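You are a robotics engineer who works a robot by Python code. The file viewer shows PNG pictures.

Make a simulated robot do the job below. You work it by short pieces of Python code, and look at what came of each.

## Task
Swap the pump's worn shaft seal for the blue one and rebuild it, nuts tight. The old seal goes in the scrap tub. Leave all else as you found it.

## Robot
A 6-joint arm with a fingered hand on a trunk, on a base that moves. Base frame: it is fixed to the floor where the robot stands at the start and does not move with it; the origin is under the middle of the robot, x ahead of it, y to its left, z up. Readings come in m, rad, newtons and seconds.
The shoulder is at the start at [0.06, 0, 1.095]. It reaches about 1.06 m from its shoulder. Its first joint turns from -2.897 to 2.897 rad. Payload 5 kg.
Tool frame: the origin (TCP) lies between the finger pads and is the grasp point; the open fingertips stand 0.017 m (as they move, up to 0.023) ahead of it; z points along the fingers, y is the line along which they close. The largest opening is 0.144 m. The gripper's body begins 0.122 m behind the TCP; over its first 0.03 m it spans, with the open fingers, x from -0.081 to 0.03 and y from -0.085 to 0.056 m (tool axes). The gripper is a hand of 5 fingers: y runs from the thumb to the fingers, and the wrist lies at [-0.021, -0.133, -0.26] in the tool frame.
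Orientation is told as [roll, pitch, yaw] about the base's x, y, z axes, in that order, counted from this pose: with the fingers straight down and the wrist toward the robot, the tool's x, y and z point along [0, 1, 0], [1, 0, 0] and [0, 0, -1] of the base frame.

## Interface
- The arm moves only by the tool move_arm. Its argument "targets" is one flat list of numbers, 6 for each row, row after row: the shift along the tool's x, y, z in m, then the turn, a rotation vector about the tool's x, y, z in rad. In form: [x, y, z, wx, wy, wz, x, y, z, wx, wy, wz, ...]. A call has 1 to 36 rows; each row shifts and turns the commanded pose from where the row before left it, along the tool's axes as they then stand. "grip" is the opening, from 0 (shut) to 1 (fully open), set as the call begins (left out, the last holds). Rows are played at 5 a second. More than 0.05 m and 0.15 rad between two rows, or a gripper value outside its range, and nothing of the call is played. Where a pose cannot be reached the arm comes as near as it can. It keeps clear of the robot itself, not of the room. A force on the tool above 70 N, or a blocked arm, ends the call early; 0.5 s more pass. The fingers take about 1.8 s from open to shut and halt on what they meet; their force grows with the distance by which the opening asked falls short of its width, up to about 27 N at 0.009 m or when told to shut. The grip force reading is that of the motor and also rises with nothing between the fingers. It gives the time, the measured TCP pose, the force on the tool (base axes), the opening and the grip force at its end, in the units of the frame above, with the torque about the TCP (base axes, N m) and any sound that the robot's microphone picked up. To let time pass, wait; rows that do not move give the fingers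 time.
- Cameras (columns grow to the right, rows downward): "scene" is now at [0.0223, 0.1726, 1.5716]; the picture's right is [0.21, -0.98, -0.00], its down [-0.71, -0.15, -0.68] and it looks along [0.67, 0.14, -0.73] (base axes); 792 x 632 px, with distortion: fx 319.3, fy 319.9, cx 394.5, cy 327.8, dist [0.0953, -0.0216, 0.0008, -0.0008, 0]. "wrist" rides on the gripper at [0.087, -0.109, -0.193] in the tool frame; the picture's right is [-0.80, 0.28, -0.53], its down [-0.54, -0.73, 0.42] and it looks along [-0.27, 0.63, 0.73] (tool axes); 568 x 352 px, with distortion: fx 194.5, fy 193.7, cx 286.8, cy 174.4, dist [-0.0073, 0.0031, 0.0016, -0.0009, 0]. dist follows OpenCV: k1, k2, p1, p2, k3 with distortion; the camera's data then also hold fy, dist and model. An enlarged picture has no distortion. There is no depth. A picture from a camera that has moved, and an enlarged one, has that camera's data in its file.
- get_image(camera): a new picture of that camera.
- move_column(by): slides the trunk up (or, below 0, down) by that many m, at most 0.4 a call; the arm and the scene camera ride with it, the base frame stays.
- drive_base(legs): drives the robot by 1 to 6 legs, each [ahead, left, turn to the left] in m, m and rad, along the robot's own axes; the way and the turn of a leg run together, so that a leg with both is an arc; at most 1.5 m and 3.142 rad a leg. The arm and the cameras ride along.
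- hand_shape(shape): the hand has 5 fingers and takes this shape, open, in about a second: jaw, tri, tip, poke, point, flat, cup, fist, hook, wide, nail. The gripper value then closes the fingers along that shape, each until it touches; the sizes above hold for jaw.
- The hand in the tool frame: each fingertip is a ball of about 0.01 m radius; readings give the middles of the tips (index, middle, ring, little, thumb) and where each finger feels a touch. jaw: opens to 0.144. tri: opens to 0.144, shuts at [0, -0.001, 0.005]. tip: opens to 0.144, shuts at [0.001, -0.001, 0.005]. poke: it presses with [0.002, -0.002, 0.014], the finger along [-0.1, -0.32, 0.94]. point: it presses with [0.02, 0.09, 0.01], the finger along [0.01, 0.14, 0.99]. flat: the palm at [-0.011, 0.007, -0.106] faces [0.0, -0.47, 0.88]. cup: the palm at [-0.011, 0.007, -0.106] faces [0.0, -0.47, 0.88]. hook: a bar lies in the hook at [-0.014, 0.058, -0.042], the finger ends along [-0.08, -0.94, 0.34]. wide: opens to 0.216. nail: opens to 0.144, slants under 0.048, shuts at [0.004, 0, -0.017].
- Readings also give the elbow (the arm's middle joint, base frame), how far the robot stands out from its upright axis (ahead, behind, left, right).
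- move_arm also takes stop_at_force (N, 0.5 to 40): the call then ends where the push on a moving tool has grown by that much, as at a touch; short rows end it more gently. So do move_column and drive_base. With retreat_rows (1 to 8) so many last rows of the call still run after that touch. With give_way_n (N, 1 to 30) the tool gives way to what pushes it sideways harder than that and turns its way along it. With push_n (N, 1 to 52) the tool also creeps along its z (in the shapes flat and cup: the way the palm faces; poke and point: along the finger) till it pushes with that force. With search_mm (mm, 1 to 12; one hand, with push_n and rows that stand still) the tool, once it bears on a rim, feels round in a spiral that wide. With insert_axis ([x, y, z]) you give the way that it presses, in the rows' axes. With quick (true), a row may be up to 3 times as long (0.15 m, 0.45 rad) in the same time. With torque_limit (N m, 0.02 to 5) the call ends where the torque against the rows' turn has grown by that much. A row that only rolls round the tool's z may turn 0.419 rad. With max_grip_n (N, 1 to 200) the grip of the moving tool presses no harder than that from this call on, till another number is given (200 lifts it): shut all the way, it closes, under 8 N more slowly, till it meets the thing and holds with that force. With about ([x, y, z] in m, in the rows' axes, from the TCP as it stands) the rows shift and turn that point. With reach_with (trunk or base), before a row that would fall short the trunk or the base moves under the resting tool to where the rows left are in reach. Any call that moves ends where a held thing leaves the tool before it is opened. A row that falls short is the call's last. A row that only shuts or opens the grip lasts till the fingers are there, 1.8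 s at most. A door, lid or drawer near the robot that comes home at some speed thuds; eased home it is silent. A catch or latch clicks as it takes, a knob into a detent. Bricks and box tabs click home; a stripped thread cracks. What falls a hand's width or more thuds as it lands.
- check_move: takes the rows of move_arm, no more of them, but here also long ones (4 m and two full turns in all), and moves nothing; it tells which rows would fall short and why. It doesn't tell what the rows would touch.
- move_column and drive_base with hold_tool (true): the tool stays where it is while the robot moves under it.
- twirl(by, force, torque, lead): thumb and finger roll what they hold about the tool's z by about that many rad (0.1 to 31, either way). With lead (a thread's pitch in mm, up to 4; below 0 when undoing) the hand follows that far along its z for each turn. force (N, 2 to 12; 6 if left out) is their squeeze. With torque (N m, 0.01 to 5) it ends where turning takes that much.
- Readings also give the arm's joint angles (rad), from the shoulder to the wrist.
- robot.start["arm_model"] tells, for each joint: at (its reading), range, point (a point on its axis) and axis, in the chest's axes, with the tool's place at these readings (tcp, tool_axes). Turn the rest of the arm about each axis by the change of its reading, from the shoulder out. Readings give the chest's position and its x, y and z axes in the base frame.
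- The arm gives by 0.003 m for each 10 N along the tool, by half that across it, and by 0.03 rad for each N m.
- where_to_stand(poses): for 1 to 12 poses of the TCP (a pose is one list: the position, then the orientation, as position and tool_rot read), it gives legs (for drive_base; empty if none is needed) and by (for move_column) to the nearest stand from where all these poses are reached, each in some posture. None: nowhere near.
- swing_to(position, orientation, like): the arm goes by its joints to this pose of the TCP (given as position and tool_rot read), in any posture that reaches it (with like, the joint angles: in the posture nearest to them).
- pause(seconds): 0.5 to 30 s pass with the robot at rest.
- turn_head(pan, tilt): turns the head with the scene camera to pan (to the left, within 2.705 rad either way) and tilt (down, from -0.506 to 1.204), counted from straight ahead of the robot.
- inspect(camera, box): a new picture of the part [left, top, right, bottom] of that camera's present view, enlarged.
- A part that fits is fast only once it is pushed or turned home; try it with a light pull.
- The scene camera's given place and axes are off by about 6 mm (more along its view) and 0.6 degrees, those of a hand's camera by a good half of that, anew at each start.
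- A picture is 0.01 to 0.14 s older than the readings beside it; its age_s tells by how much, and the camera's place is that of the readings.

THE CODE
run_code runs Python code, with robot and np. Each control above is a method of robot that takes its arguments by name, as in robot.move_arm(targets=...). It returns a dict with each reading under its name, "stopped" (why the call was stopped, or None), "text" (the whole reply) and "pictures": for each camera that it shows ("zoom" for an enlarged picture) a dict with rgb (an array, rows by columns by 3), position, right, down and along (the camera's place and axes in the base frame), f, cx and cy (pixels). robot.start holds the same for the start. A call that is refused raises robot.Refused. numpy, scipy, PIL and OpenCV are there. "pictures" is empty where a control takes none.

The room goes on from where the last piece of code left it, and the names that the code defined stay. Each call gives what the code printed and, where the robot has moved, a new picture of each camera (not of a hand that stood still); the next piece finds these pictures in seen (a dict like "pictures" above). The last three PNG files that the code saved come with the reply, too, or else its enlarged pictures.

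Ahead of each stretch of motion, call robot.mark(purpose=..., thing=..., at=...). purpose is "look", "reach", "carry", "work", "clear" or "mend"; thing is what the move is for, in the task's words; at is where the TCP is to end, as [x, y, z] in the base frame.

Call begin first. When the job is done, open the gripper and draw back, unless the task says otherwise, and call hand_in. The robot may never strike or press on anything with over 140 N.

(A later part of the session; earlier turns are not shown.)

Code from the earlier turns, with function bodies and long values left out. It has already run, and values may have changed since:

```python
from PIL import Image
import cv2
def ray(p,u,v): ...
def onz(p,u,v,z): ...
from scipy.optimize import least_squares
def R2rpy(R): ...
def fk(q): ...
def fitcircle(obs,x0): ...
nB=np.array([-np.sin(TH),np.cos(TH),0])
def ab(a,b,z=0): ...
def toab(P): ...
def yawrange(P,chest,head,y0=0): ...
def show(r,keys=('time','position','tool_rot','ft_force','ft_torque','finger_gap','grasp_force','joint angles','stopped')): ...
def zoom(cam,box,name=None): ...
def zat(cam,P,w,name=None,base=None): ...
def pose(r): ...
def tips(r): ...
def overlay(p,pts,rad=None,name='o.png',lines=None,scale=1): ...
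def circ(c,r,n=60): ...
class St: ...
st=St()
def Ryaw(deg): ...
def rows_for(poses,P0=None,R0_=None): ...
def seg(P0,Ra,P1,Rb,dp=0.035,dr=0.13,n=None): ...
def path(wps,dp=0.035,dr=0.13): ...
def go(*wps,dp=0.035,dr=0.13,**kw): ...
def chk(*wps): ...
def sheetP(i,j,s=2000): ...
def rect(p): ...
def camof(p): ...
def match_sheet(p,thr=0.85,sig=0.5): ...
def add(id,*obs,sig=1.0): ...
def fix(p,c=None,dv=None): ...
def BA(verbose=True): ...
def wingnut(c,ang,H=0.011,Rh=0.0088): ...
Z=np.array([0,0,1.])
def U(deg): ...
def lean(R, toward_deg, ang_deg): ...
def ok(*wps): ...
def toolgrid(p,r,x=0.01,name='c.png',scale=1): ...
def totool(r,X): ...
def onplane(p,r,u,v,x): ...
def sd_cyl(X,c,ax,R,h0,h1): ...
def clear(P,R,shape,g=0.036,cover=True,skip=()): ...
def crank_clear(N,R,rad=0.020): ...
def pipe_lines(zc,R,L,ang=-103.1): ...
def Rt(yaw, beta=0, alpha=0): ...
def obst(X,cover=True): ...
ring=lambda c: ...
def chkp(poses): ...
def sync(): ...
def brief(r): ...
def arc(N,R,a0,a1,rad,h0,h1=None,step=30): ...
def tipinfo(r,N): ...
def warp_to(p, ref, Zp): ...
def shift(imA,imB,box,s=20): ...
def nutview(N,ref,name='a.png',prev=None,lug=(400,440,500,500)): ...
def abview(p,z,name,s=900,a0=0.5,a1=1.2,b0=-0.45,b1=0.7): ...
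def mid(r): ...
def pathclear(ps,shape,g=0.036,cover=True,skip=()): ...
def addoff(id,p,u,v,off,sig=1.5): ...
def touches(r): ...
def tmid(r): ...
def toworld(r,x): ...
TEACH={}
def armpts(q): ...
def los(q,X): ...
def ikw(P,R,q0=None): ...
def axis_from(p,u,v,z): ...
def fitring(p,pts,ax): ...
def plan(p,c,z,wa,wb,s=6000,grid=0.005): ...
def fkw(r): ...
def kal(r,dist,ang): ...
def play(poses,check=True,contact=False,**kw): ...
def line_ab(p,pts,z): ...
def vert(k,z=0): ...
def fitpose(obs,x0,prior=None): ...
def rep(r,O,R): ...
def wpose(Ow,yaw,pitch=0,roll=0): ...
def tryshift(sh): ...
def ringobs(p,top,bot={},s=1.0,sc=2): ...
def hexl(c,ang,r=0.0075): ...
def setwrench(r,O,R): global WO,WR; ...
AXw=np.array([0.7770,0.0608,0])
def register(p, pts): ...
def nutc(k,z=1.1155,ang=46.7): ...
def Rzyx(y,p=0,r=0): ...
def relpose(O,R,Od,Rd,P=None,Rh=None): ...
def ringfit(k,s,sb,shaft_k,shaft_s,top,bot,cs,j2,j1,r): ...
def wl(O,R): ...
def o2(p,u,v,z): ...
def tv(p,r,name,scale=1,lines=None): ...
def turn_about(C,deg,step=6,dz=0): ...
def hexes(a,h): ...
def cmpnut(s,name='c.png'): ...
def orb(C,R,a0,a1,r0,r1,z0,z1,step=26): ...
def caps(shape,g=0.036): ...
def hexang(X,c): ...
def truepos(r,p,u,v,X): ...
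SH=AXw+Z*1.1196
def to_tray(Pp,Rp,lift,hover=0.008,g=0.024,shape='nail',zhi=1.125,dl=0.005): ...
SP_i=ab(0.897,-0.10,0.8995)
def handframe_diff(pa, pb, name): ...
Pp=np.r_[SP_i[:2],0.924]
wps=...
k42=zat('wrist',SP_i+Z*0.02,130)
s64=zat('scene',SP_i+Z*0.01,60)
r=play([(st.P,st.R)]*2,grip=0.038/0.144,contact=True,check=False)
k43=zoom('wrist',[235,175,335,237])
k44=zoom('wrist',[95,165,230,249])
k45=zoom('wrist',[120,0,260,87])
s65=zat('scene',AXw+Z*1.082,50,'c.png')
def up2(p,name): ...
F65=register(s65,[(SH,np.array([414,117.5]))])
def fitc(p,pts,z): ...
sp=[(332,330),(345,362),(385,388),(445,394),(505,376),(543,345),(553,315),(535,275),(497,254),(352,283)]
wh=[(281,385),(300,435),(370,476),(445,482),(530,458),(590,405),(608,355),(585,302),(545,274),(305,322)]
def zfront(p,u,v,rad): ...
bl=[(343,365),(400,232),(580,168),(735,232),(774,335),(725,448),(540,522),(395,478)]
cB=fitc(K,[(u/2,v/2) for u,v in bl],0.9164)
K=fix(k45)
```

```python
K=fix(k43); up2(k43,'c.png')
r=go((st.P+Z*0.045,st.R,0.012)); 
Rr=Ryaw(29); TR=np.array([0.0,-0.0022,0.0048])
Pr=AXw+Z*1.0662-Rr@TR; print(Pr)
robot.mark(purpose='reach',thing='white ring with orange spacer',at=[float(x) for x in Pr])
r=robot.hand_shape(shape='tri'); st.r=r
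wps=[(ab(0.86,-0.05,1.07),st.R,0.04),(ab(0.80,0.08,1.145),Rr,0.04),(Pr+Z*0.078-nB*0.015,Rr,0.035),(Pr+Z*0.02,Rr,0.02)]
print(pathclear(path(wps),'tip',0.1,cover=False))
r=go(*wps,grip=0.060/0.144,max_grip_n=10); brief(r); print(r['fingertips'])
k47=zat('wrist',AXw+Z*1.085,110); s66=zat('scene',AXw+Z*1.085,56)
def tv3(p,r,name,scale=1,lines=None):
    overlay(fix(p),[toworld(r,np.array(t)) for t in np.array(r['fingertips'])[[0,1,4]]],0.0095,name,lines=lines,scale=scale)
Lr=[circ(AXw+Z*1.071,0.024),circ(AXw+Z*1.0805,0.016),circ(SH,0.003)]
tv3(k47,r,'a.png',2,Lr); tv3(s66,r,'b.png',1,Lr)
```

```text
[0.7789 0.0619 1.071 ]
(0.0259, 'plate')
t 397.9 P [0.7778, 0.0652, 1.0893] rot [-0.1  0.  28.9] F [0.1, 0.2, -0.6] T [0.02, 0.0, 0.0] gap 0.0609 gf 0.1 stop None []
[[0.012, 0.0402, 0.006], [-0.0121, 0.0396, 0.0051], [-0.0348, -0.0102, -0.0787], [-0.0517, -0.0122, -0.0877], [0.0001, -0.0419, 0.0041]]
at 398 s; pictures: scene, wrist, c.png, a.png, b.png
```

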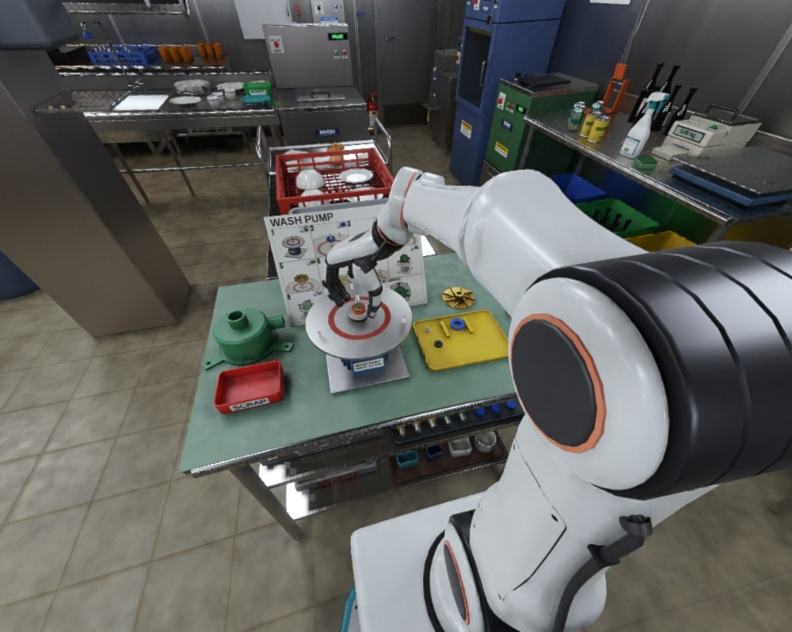

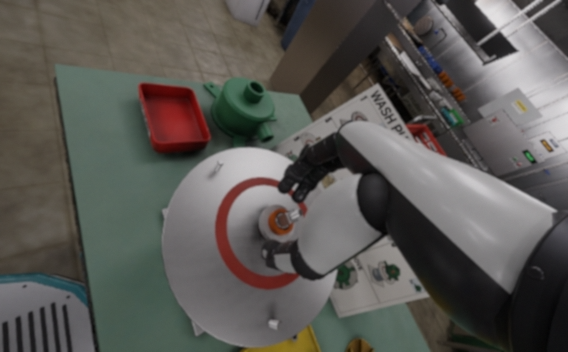

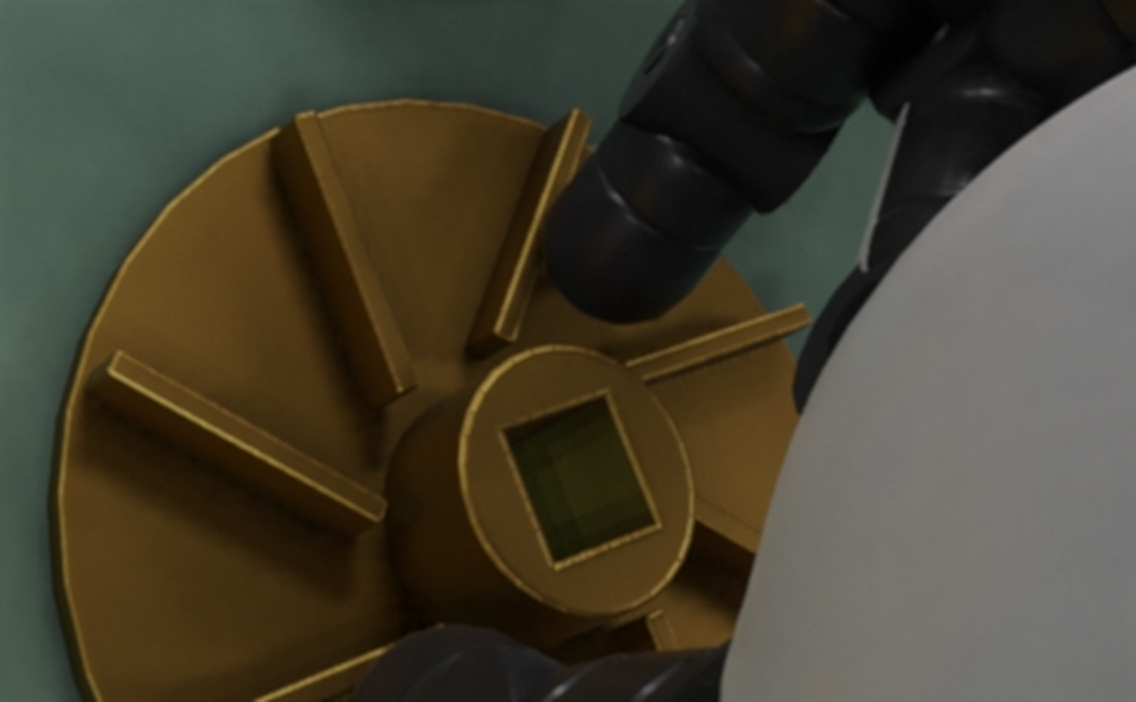

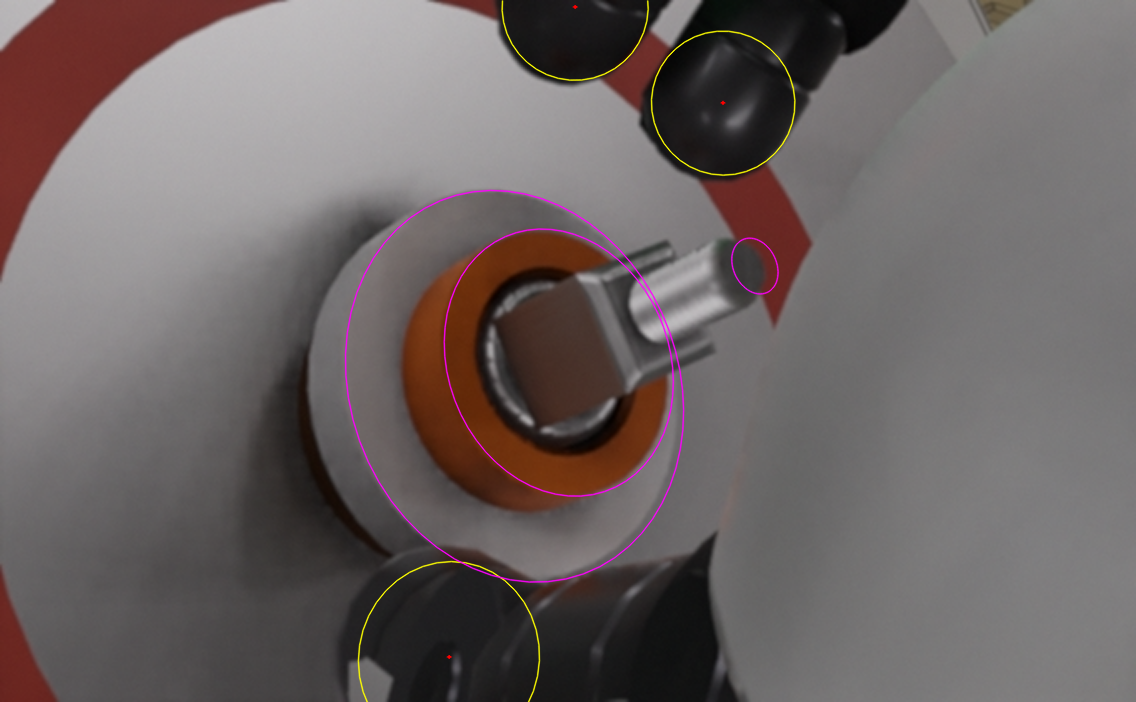

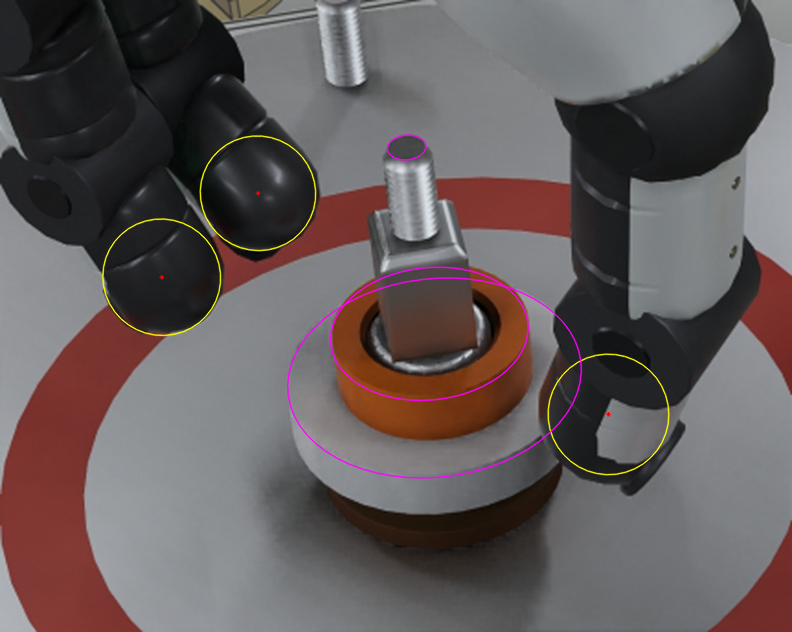

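```python
Pt=truepos(r,k47,557/2,362/2,AXw+Z*1.0805)
TR=np.array([0.0,-0.0006,0.0048]); Pr=AXw+Z*1.0660-Rr@TR; d=Pr-Pt; print(d)
r=go((st.P+d*np.array([1,1,0.5]),Rr,0.005),(st.P+d,Rr,0.004),stop_at_force=3); brief(r)
if not r['stopped']:
    r=play([(st.P,st.R)]*5,grip=0,max_grip_n=10,contact=True,check=False); brief(r); print(r['fingertips'])
TEACH['ring_on']=r
k48=zat('wrist',AXw+Z*1.08,110); s67=zat('scene',AXw+Z*1.08,56)
tv3(k48,r,'a.png',2,Lr); tv3(s67,r,'b.png',1,Lr)
```

```text
vis off [0.8 0.  0. ]
[-0.0011 -0.0042 -0.0185]
t 399.6 P [0.778, 0.0584, 1.0688] rot [-0.1  0.  29. ] F [-0.5, -0.1, 1.0] T [0.03, 0.01, -0.01] gap 0.0609 gf 0.1 stop None []
t 401.7 P [0.778, 0.0584, 1.0687] rot [-0.1  0.  28.9] F [0.2, 0.2, -0.2] T [0.03, -0.04, 0.0] gap 0.0419 gf 10.5 stop None ['mean force: [0.27, 0.35, 0.0]', 'touch: [[0.0088, 0.0224, 0.0048], [-0.0097, 0.0208, 0.0047], -, -, [0.0002, -0.023, 0.004]]']
[[0.0116, 0.0292, 0.0039], [-0.0117, 0.0279, 0.0054], [-0.0352, -0.0082, -0.09], [-0.0508, -0.0086, -0.0981], [0.0003, -0.0321, 0.0039]]
at 402 s; pictures: scene, wrist, a.png, b.png
```

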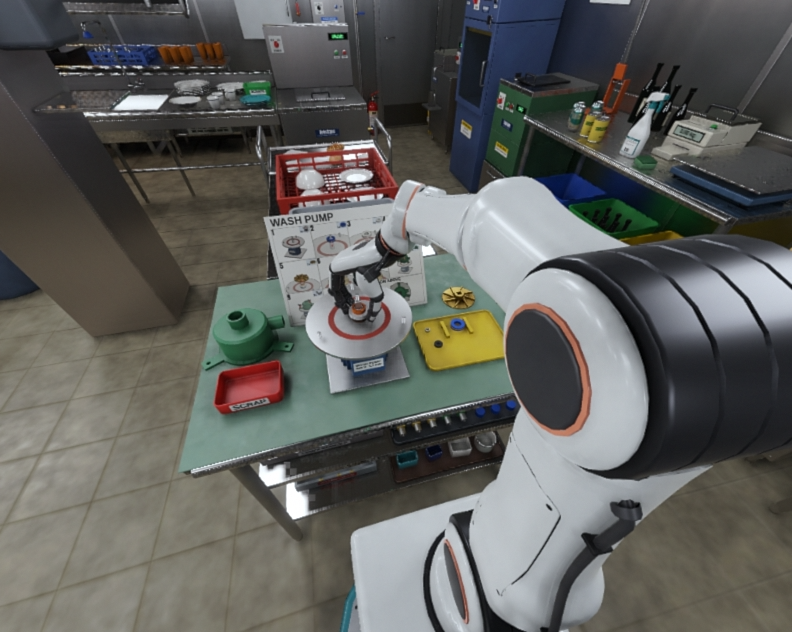

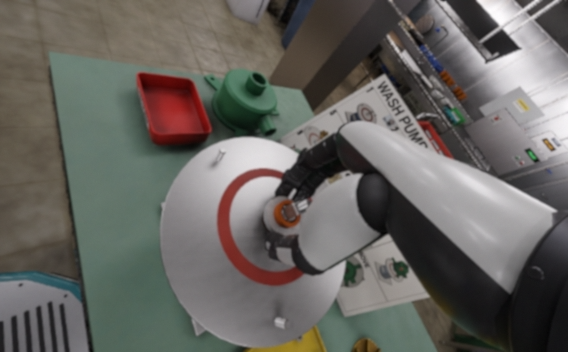

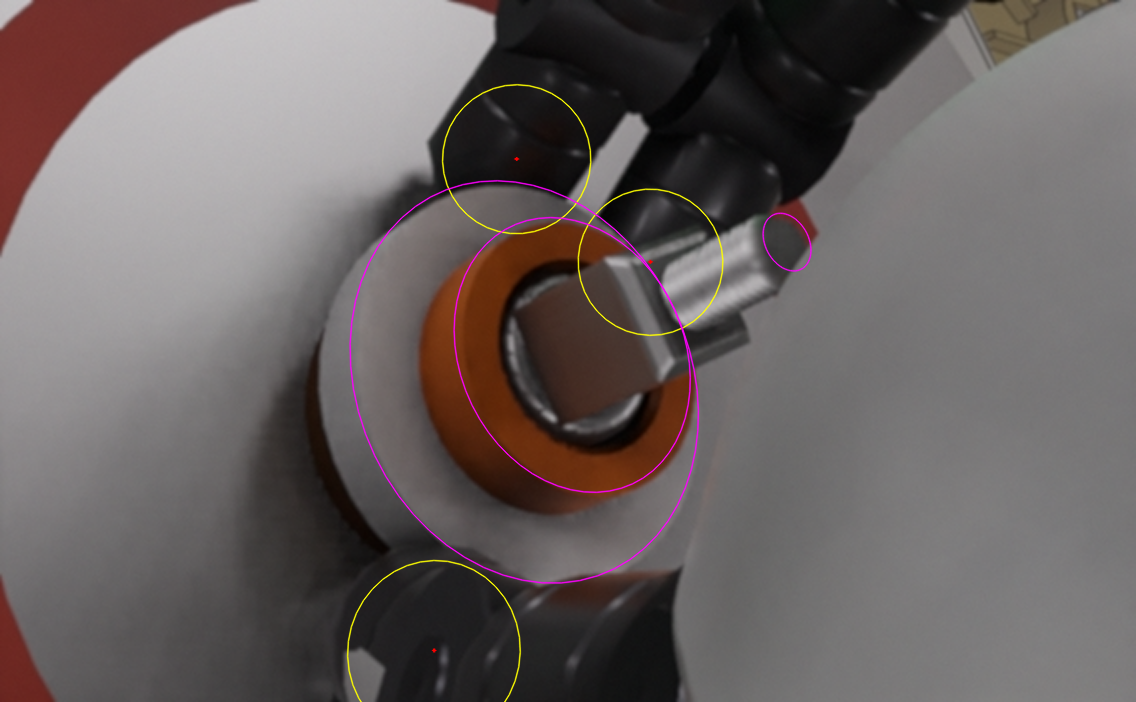

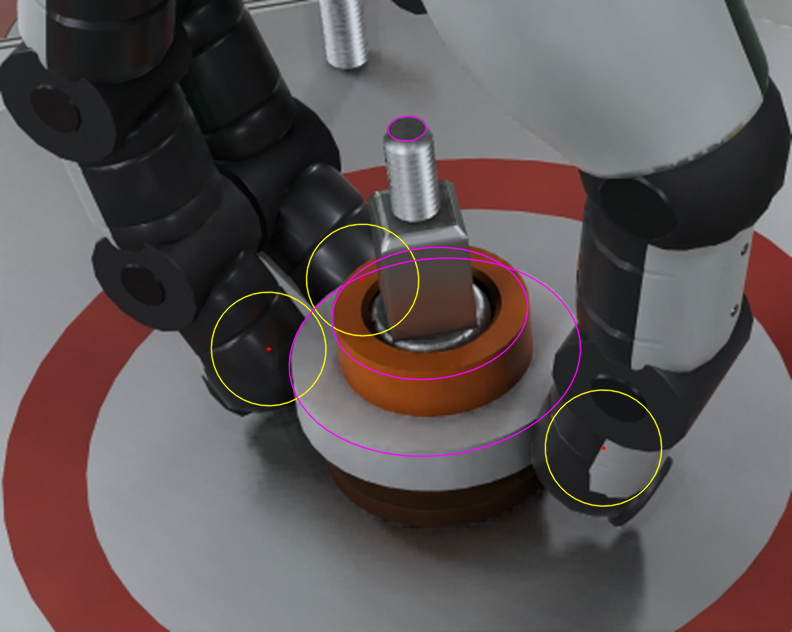

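```python
K=fix(k43); hc=[(461,460),(500,372),(555,345),(640,380),(692,500),(665,583),(598,616),(510,570)]
cH=fitc(K,[(u/2,v/2) for u,v in hc],0.9223); print('hub',cH); HUB=np.r_[cH[0][:2],0.9223]
robot.mark(purpose='carry',thing='white ring with orange spacer',at=[float(x) for x in HUB+Z*0.007])
P0=st.P+Rr[:,0]*0.0018
r=go((P0+Z*0.005,st.R,0.003),(P0+Z*0.070,st.R,0.008),contact=True,stop_at_force=6) if False else go((P0+Z*0.005,st.R,0.003),(P0+Z*0.070,st.R,0.008),contact=True); brief(r)
TEACH['ring_up']=r; RING_P=st.P.copy()
k49=zat('wrist',AXw+Z*1.13,110); s68=zat('scene',AXw+Z*1.10,76)
Lr=[circ(AXw+Z*1.141,0.024),circ(AXw+Z*1.1505,0.016),circ(SH,0.003)]
tv3(k49,r,'a.png',2,Lr); tv3(s68,r,'b.png',1,Lr)
s69=zat('scene',AXw+Z*1.06,36,'c.png')
```

```text
hub (array([ 0.8525, -0.3035,  0.0146]), np.float64(0.0003))
t 404.3 P [0.7771, 0.0601, 1.1398] rot [-0.1  0.  28.9] F [-0.3, 0.1, -1.0] T [-0.02, 0.01, -0.02] gap 0.0414 gf 9.9 stop None ['touch: [[0.0089, 0.0238, 0.005], [-0.0095, 0.0209, 0.0049], -, -, [0.0011, -0.023, 0.0038]]']
at 404 s; pictures: scene, wrist, a.png, b.png, c.png
```

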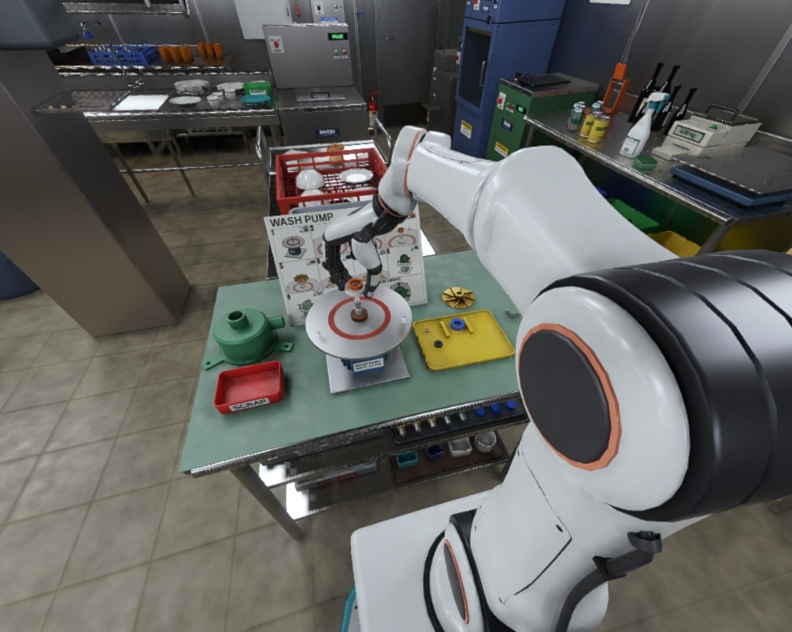

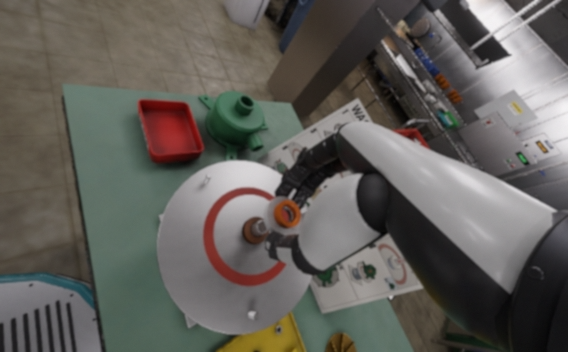

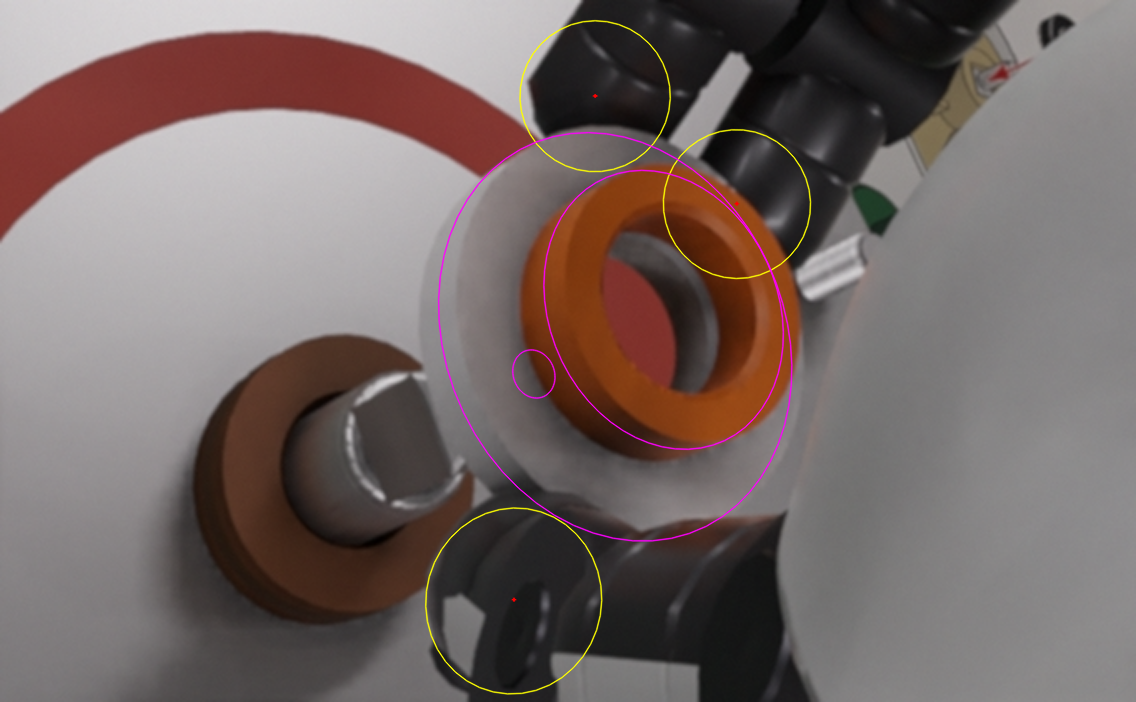

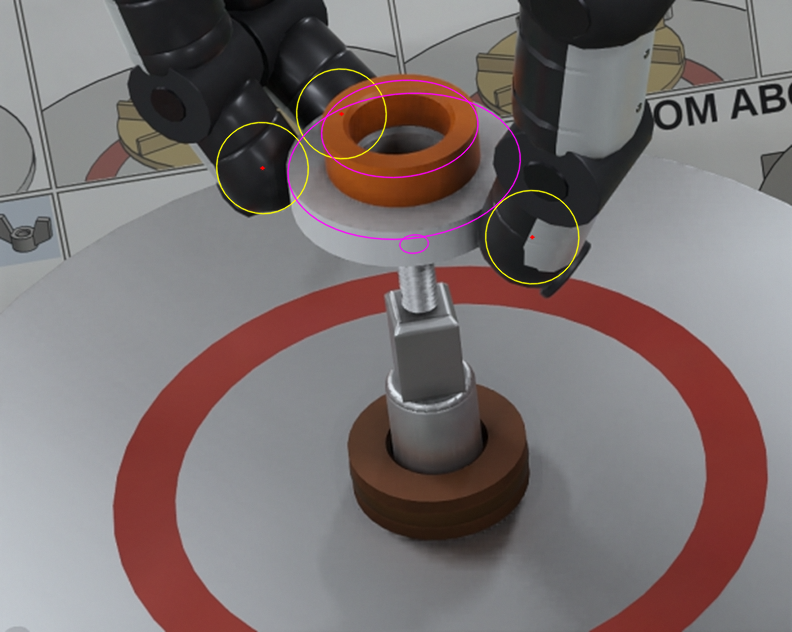

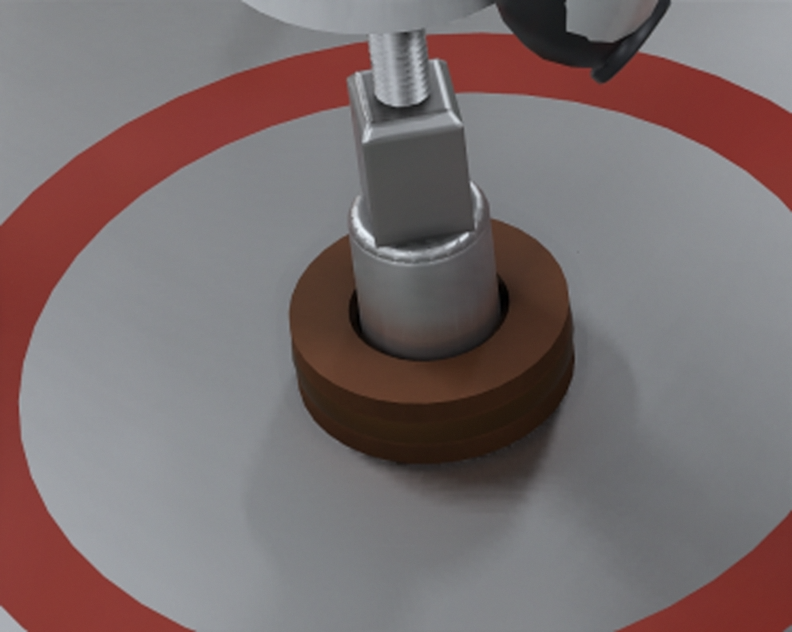

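```python
RC=np.array([-0.0005,0.0,0.0075])
Pp=HUB-Rr@RC
def settle(n=1): return [(st.P,st.R)]*n
wps=[(ab(0.76,0.19,1.143),st.R,0.016),(ab(0.83,0.02,1.13),st.R,0.03),(ab(0.885,-0.08,1.05),st.R,0.03),(Pp+Z*0.05,st.R,0.028),(Pp+Z*0.016,st.R,0.013),(Pp+Z*0.009,st.R,0.004)]
r=go(*wps,contact=True); brief(r); print(st.err)
k50=zat('wrist',HUB+Z*0.01,110); s70=zat('scene',HUB+Z*0.01,44)
Lr=[circ(HUB,0.015),circ(HUB-Z*0.0181,0.051),circ(HUB+Z*0.018,0.024)]
tv3(k50,r,'a.png',2,Lr); tv3(s70,r,'b.png',1,Lr)
```

```text
t 410.0 P [0.853, -0.3045, 0.939] rot [ 0.1  0.  28.9] F [0.1, 0.3, -0.4] T [0.0, -0.04, -0.01] gap 0.0413 gf 10.0 stop None ['touch: [[0.0073, 0.0233, 0.0055], [-0.009, 0.0213, 0.0051], -, -, [-0.0003, -0.0226, 0.0037]]']
[ 0.0007 -0.0014  0.0002]
at 410 s; pictures: scene, wrist, a.png, b.png
```

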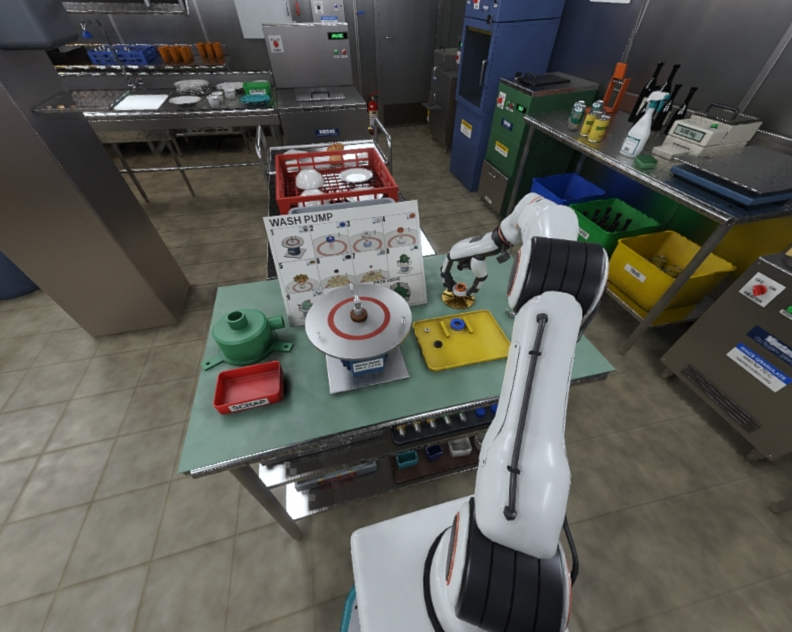

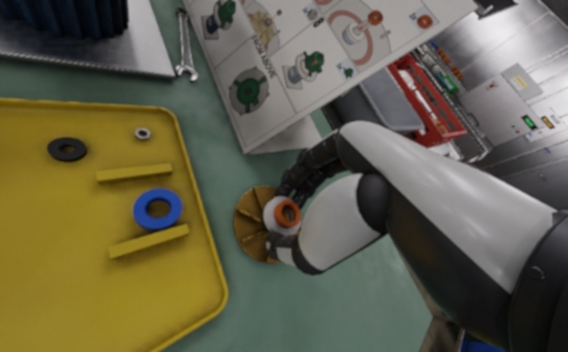

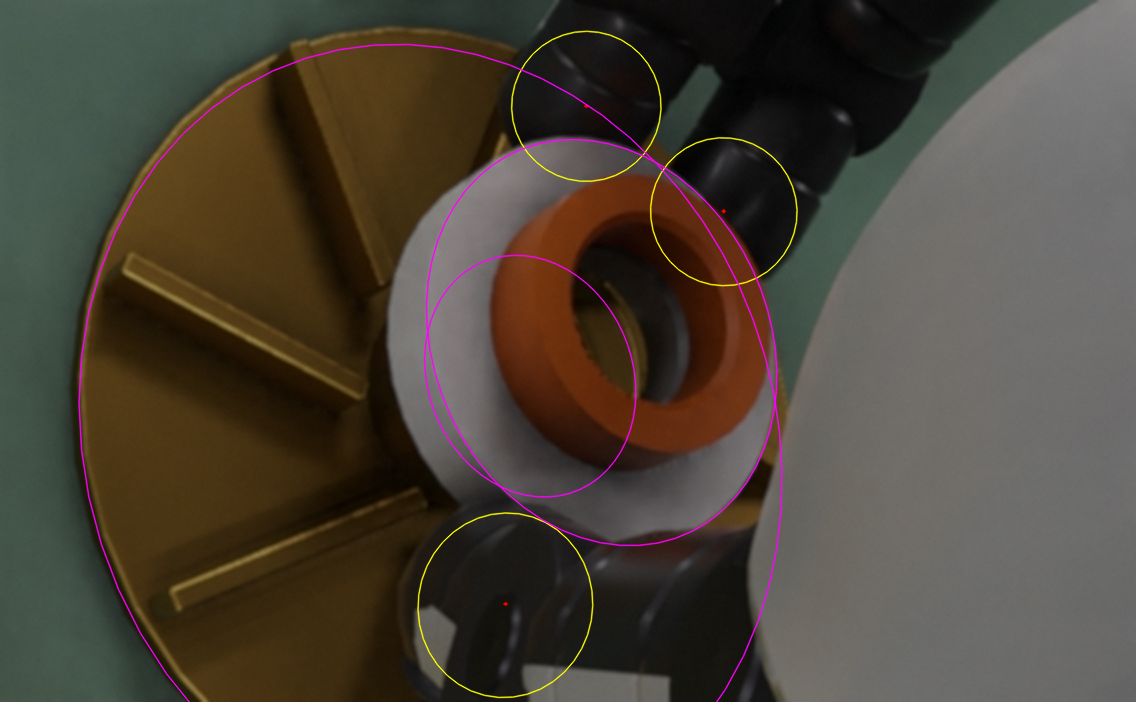

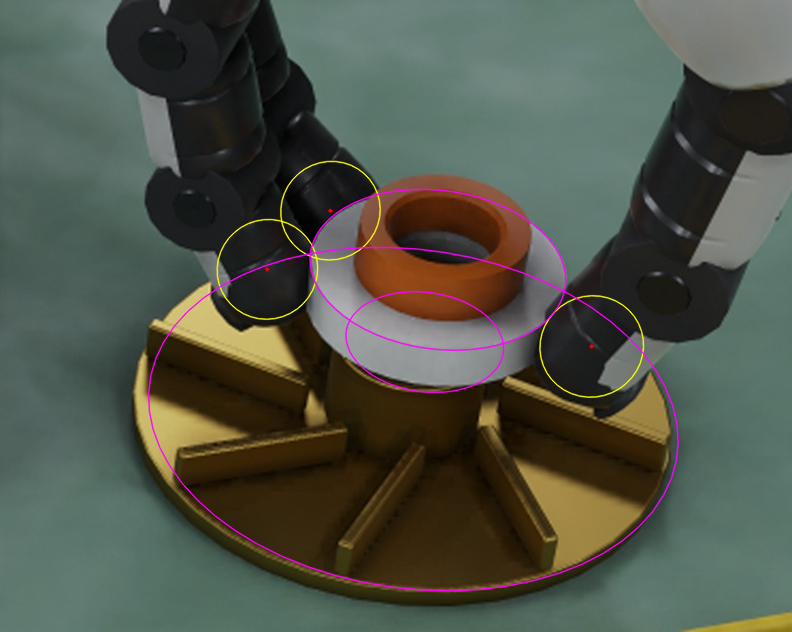

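```python
P1=st.P+Rr[:,1]*0.002+Rr[:,0]*0.0005
r=go((P1-Z*0.003,Rr,0.003),(np.r_[P1[:2],0.927],Rr,0.003),stop_at_force=2,contact=True); brief(r)
TEACH['ring_hub']=r; RH_P=st.P.copy()
robot.mark(purpose='clear',thing='white ring with orange spacer',at=[float(x) for x in st.P+Z*0.05])
r=play([(st.P,st.R)]*2,grip=0.058/0.144,contact=True,check=False); brief(r)
k51=zat('wrist',HUB+Z*0.01,110); s71=zat('scene',HUB+Z*0.01,44); r51=r
Lr=[circ(HUB,0.015),circ(HUB-Z*0.0181,0.051),circ(HUB+Z*0.009,0.024)]
tv3(k51,r,'a.png',2,Lr); tv3(s71,r,'b.png',1,Lr)
```

```text
t 411.9 P [0.8549, -0.3029, 0.9282] rot [ 0.1  0.  29. ] F [0.8, 0.0, 0.8] T [0.04, 0.02, 0.03] gap 0.0413 gf 10.0 stop stopped in row 5: the force on the tool changed by as much as was asked; the commanded pose now lies on the row's line, as far along as the tool got ['touch: [[0.0091, 0.0239, 0.0072], [-0.0091, 0.0213, 0.0051], -, -, [0.0007, -0.0229, 0.0037]]', "stopped in row 5: the force on the tool changed by as much as was asked; the commanded pose now lies on the row's line, as far along as the tool got"]
t 413.6 P [0.8549, -0.3024, 0.9293] rot [ 0.1  0.  29. ] F [-0.6, -0.2, 0.8] T [0.01, -0.03, -0.05] gap 0.0606 gf 0.1 stop None ['mean force: [-0.13, -0.02, 0.58]', 'touch: [[0.0121, 0.0434, 0.0176], -, -, -, -]']
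at 414 s; pictures: scene, wrist, a.png, b.png
```

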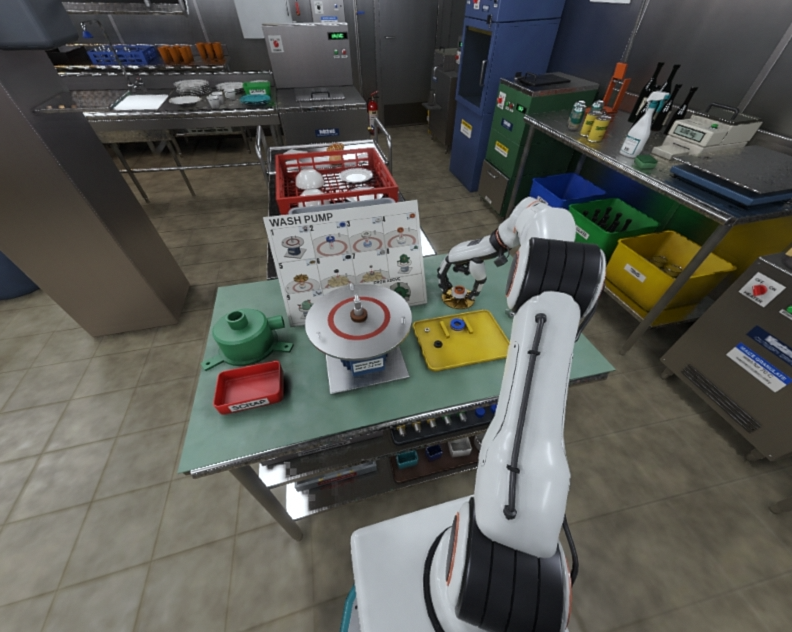

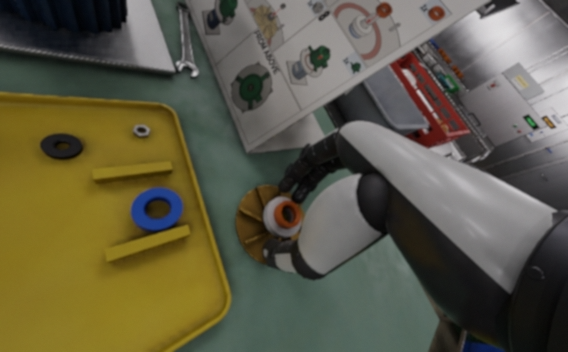

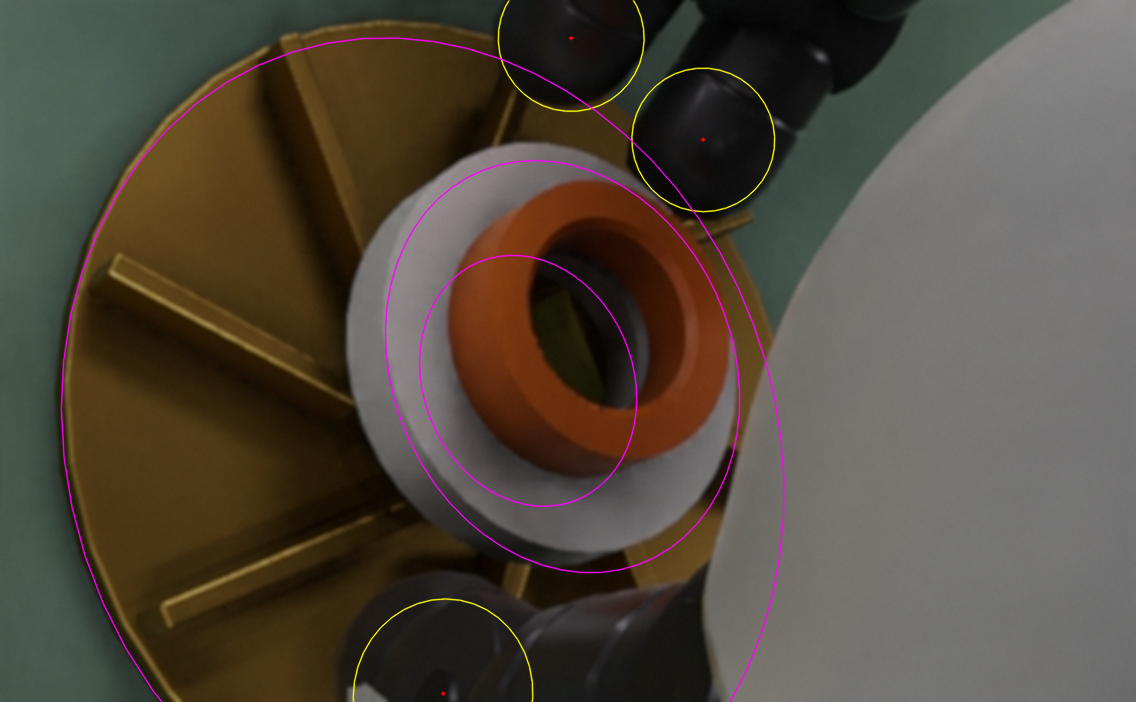

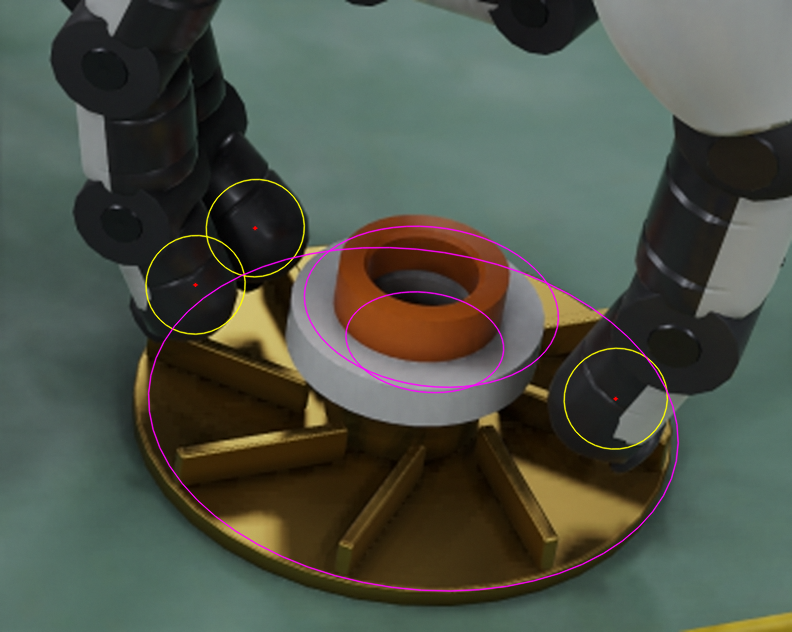

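```python
Ps=np.r_[(AXw-Rr@np.array([0,-0.0006,0]))[:2],1.0676]
robot.mark(purpose='reach',thing='old seal',at=[float(x) for x in Ps])
wps=[(st.P+Z*0.035,st.R,0.012),(ab(0.86,-0.05,1.07),st.R,0.04),(ab(0.80,0.08,1.145),Rr,0.04),(Ps+Z*0.082-nB*0.012,Rr,0.035),(Ps+Z*0.025,Rr,0.02),(Ps+Z*0.014,Rr,0.005)]
r=go(*wps,grip=0.053/0.144,max_grip_n=6,contact=True) if False else None
r=go(wps[0],contact=True); r=go(*wps[1:],grip=0.053/0.144,max_grip_n=6,contact=True); brief(r); print(st.err,r['fingertips'])
k52=zat('wrist',AXw+Z*1.075,110); s72=zat('scene',AXw+Z*1.075,56)
Lr=[circ(AXw+Z*1.0618,0.020),circ(SH,0.003)]
tv3(k52,r,'a.png',2,Lr); tv3(s72,r,'b.png',1,Lr)
TUB=ab(0.705,0.52,0.903)
for y in (50,60,70,77): print(y,chk(TUB+Z*0.03,Ryaw(y)) if False else ikw(TUB+Z*0.03,Ryaw(y)))
```

```text
t 419.6 P [0.7785, 0.059, 1.0822] rot [-0.1  0.  28.9] F [-0.4, -0.5, 0.2] T [0.04, 0.0, -0.01] gap 0.0532 gf 0.1 stop None []
[ 0.001  -0.0021  0.0006] [[0.0125, 0.0374, 0.0062], [-0.0125, 0.0361, 0.0049], [-0.0347, -0.0104, -0.0776], [-0.052, -0.0114, -0.0879], [-0.0001, -0.0382, 0.0036]]
50 (array([-0.5139,  0.3259,  0.    ,  1.9184,  0.6802,  0.5518, -1.3943]), np.float64(2.549336797127753e-10))
60 (array([-0.4831,  0.3681,  0.    ,  1.8572,  0.6682,  0.7075, -1.6188]), np.float64(1.4832590359803394e-10))
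70 (array([-0.4608,  0.4172,  0.    ,  1.7842,  0.6139,  0.8655, -1.8016]), np.float64(3.550775410417285e-09))
77 (array([-0.4503,  0.4548,  0.    ,  1.7271,  0.5621,  0.976 , -1.9163]), np.float64(1.560237268895336e-08))
at 420 s; pictures: scene, wrist, a.png, b.png
```

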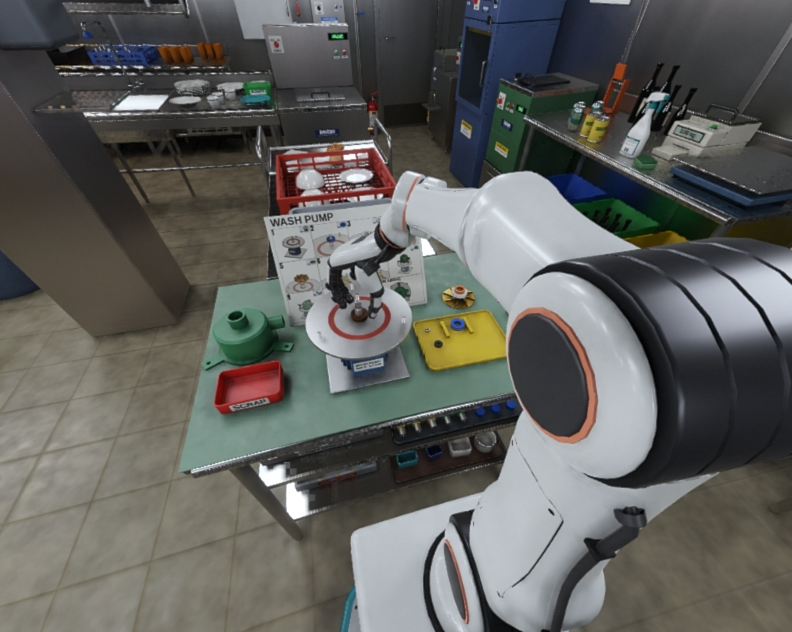

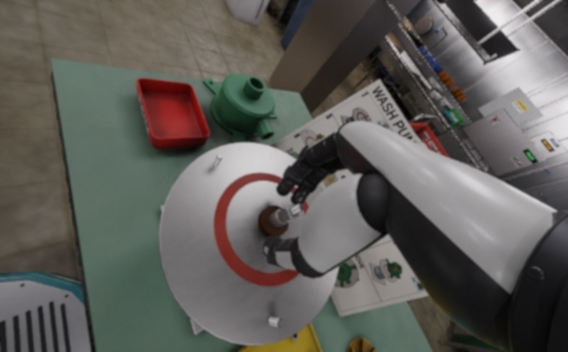

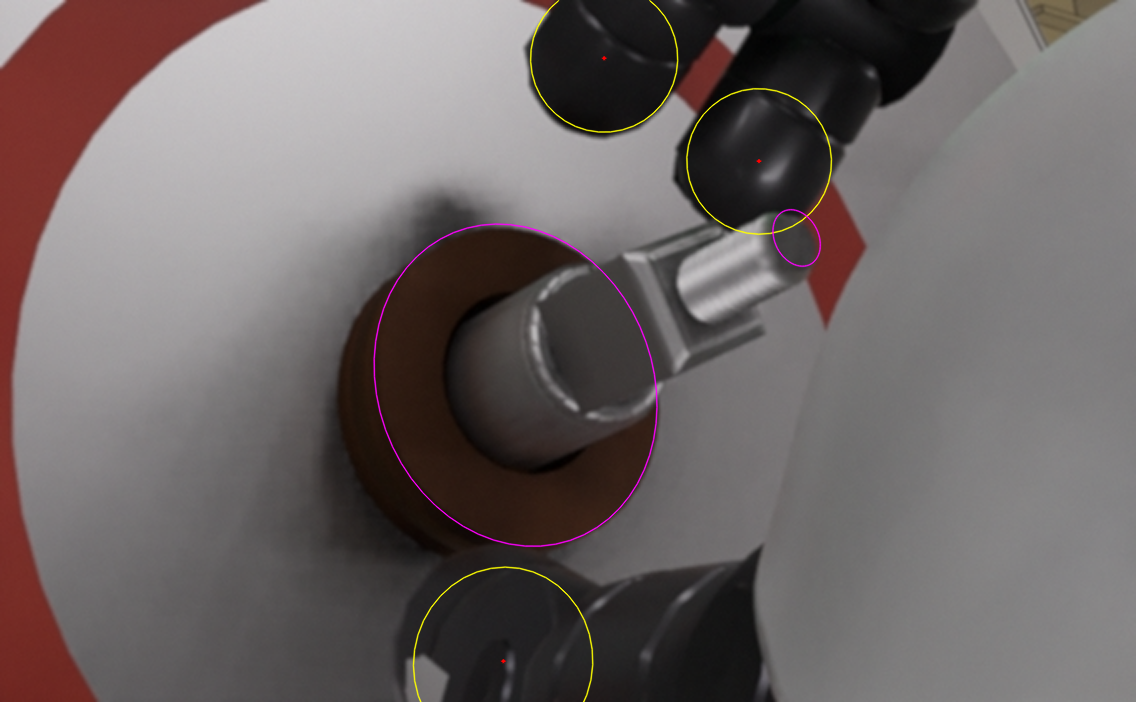

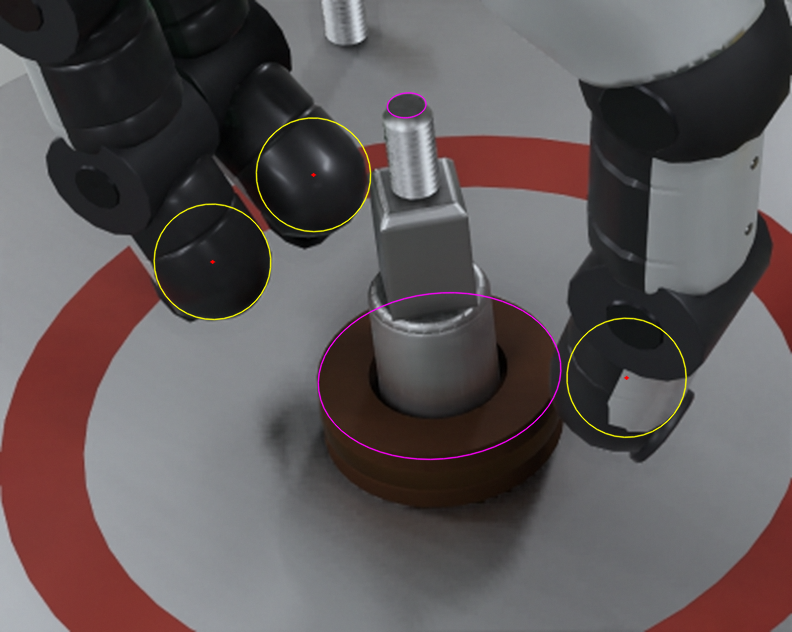

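```python
st.P=st.P+np.array([0.001,-0.002,0.0])
r=go((Ps+Z*0.006,Rr,0.004),(Ps-Z*0.003,Rr,0.003),stop_at_force=2.5,contact=True); brief(r)
r=play([(st.P,st.R)]*5,grip=0,max_grip_n=6,contact=True,check=False); brief(r); print(r['fingertips'])
TEACH['seal_on']=r
k53=zat('wrist',AXw+Z*1.07,110); s73=zat('scene',AXw+Z*1.07,56)
tv3(k53,r,'a.png',2,Lr); tv3(s73,r,'b.png',1,Lr)
```

```text
t 421.6 P [0.7773, 0.0617, 1.0664] rot [ 0.1  0.  28.9] F [0.0, 0.2, 0.8] T [-0.01, -0.01, 0.0] gap 0.0535 gf 0.1 stop stopped in row 6: the force on the tool changed by as much as was asked; the commanded pose now lies on the row's line, as far along as the tool got ["stopped in row 6: the force on the tool changed by as much as was asked; the commanded pose now lies on the row's line, as far along as the tool got"]
t 423.7 P [0.7776, 0.0619, 1.0665] rot [-0.1  0.  29. ] F [0.3, -0.4, 0.1] T [-0.02, -0.01, 0.03] gap 0.0326 gf 4.2 stop None ['mean force: [0.65, 0.62, 0.28]', 'touch: [[0.0084, 0.0163, 0.0058], [-0.0075, 0.0175, 0.0066], -, -, [0.0019, -0.0196, 0.0061]]']
[[0.0126, 0.0239, 0.006], [-0.0119, 0.0247, 0.0059], [-0.0342, -0.0089, -0.0876], [-0.0519, -0.0085, -0.0963], [0.0001, -0.0293, 0.0037]]
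at 424 s; pictures: scene, wrist, a.png, b.png
```

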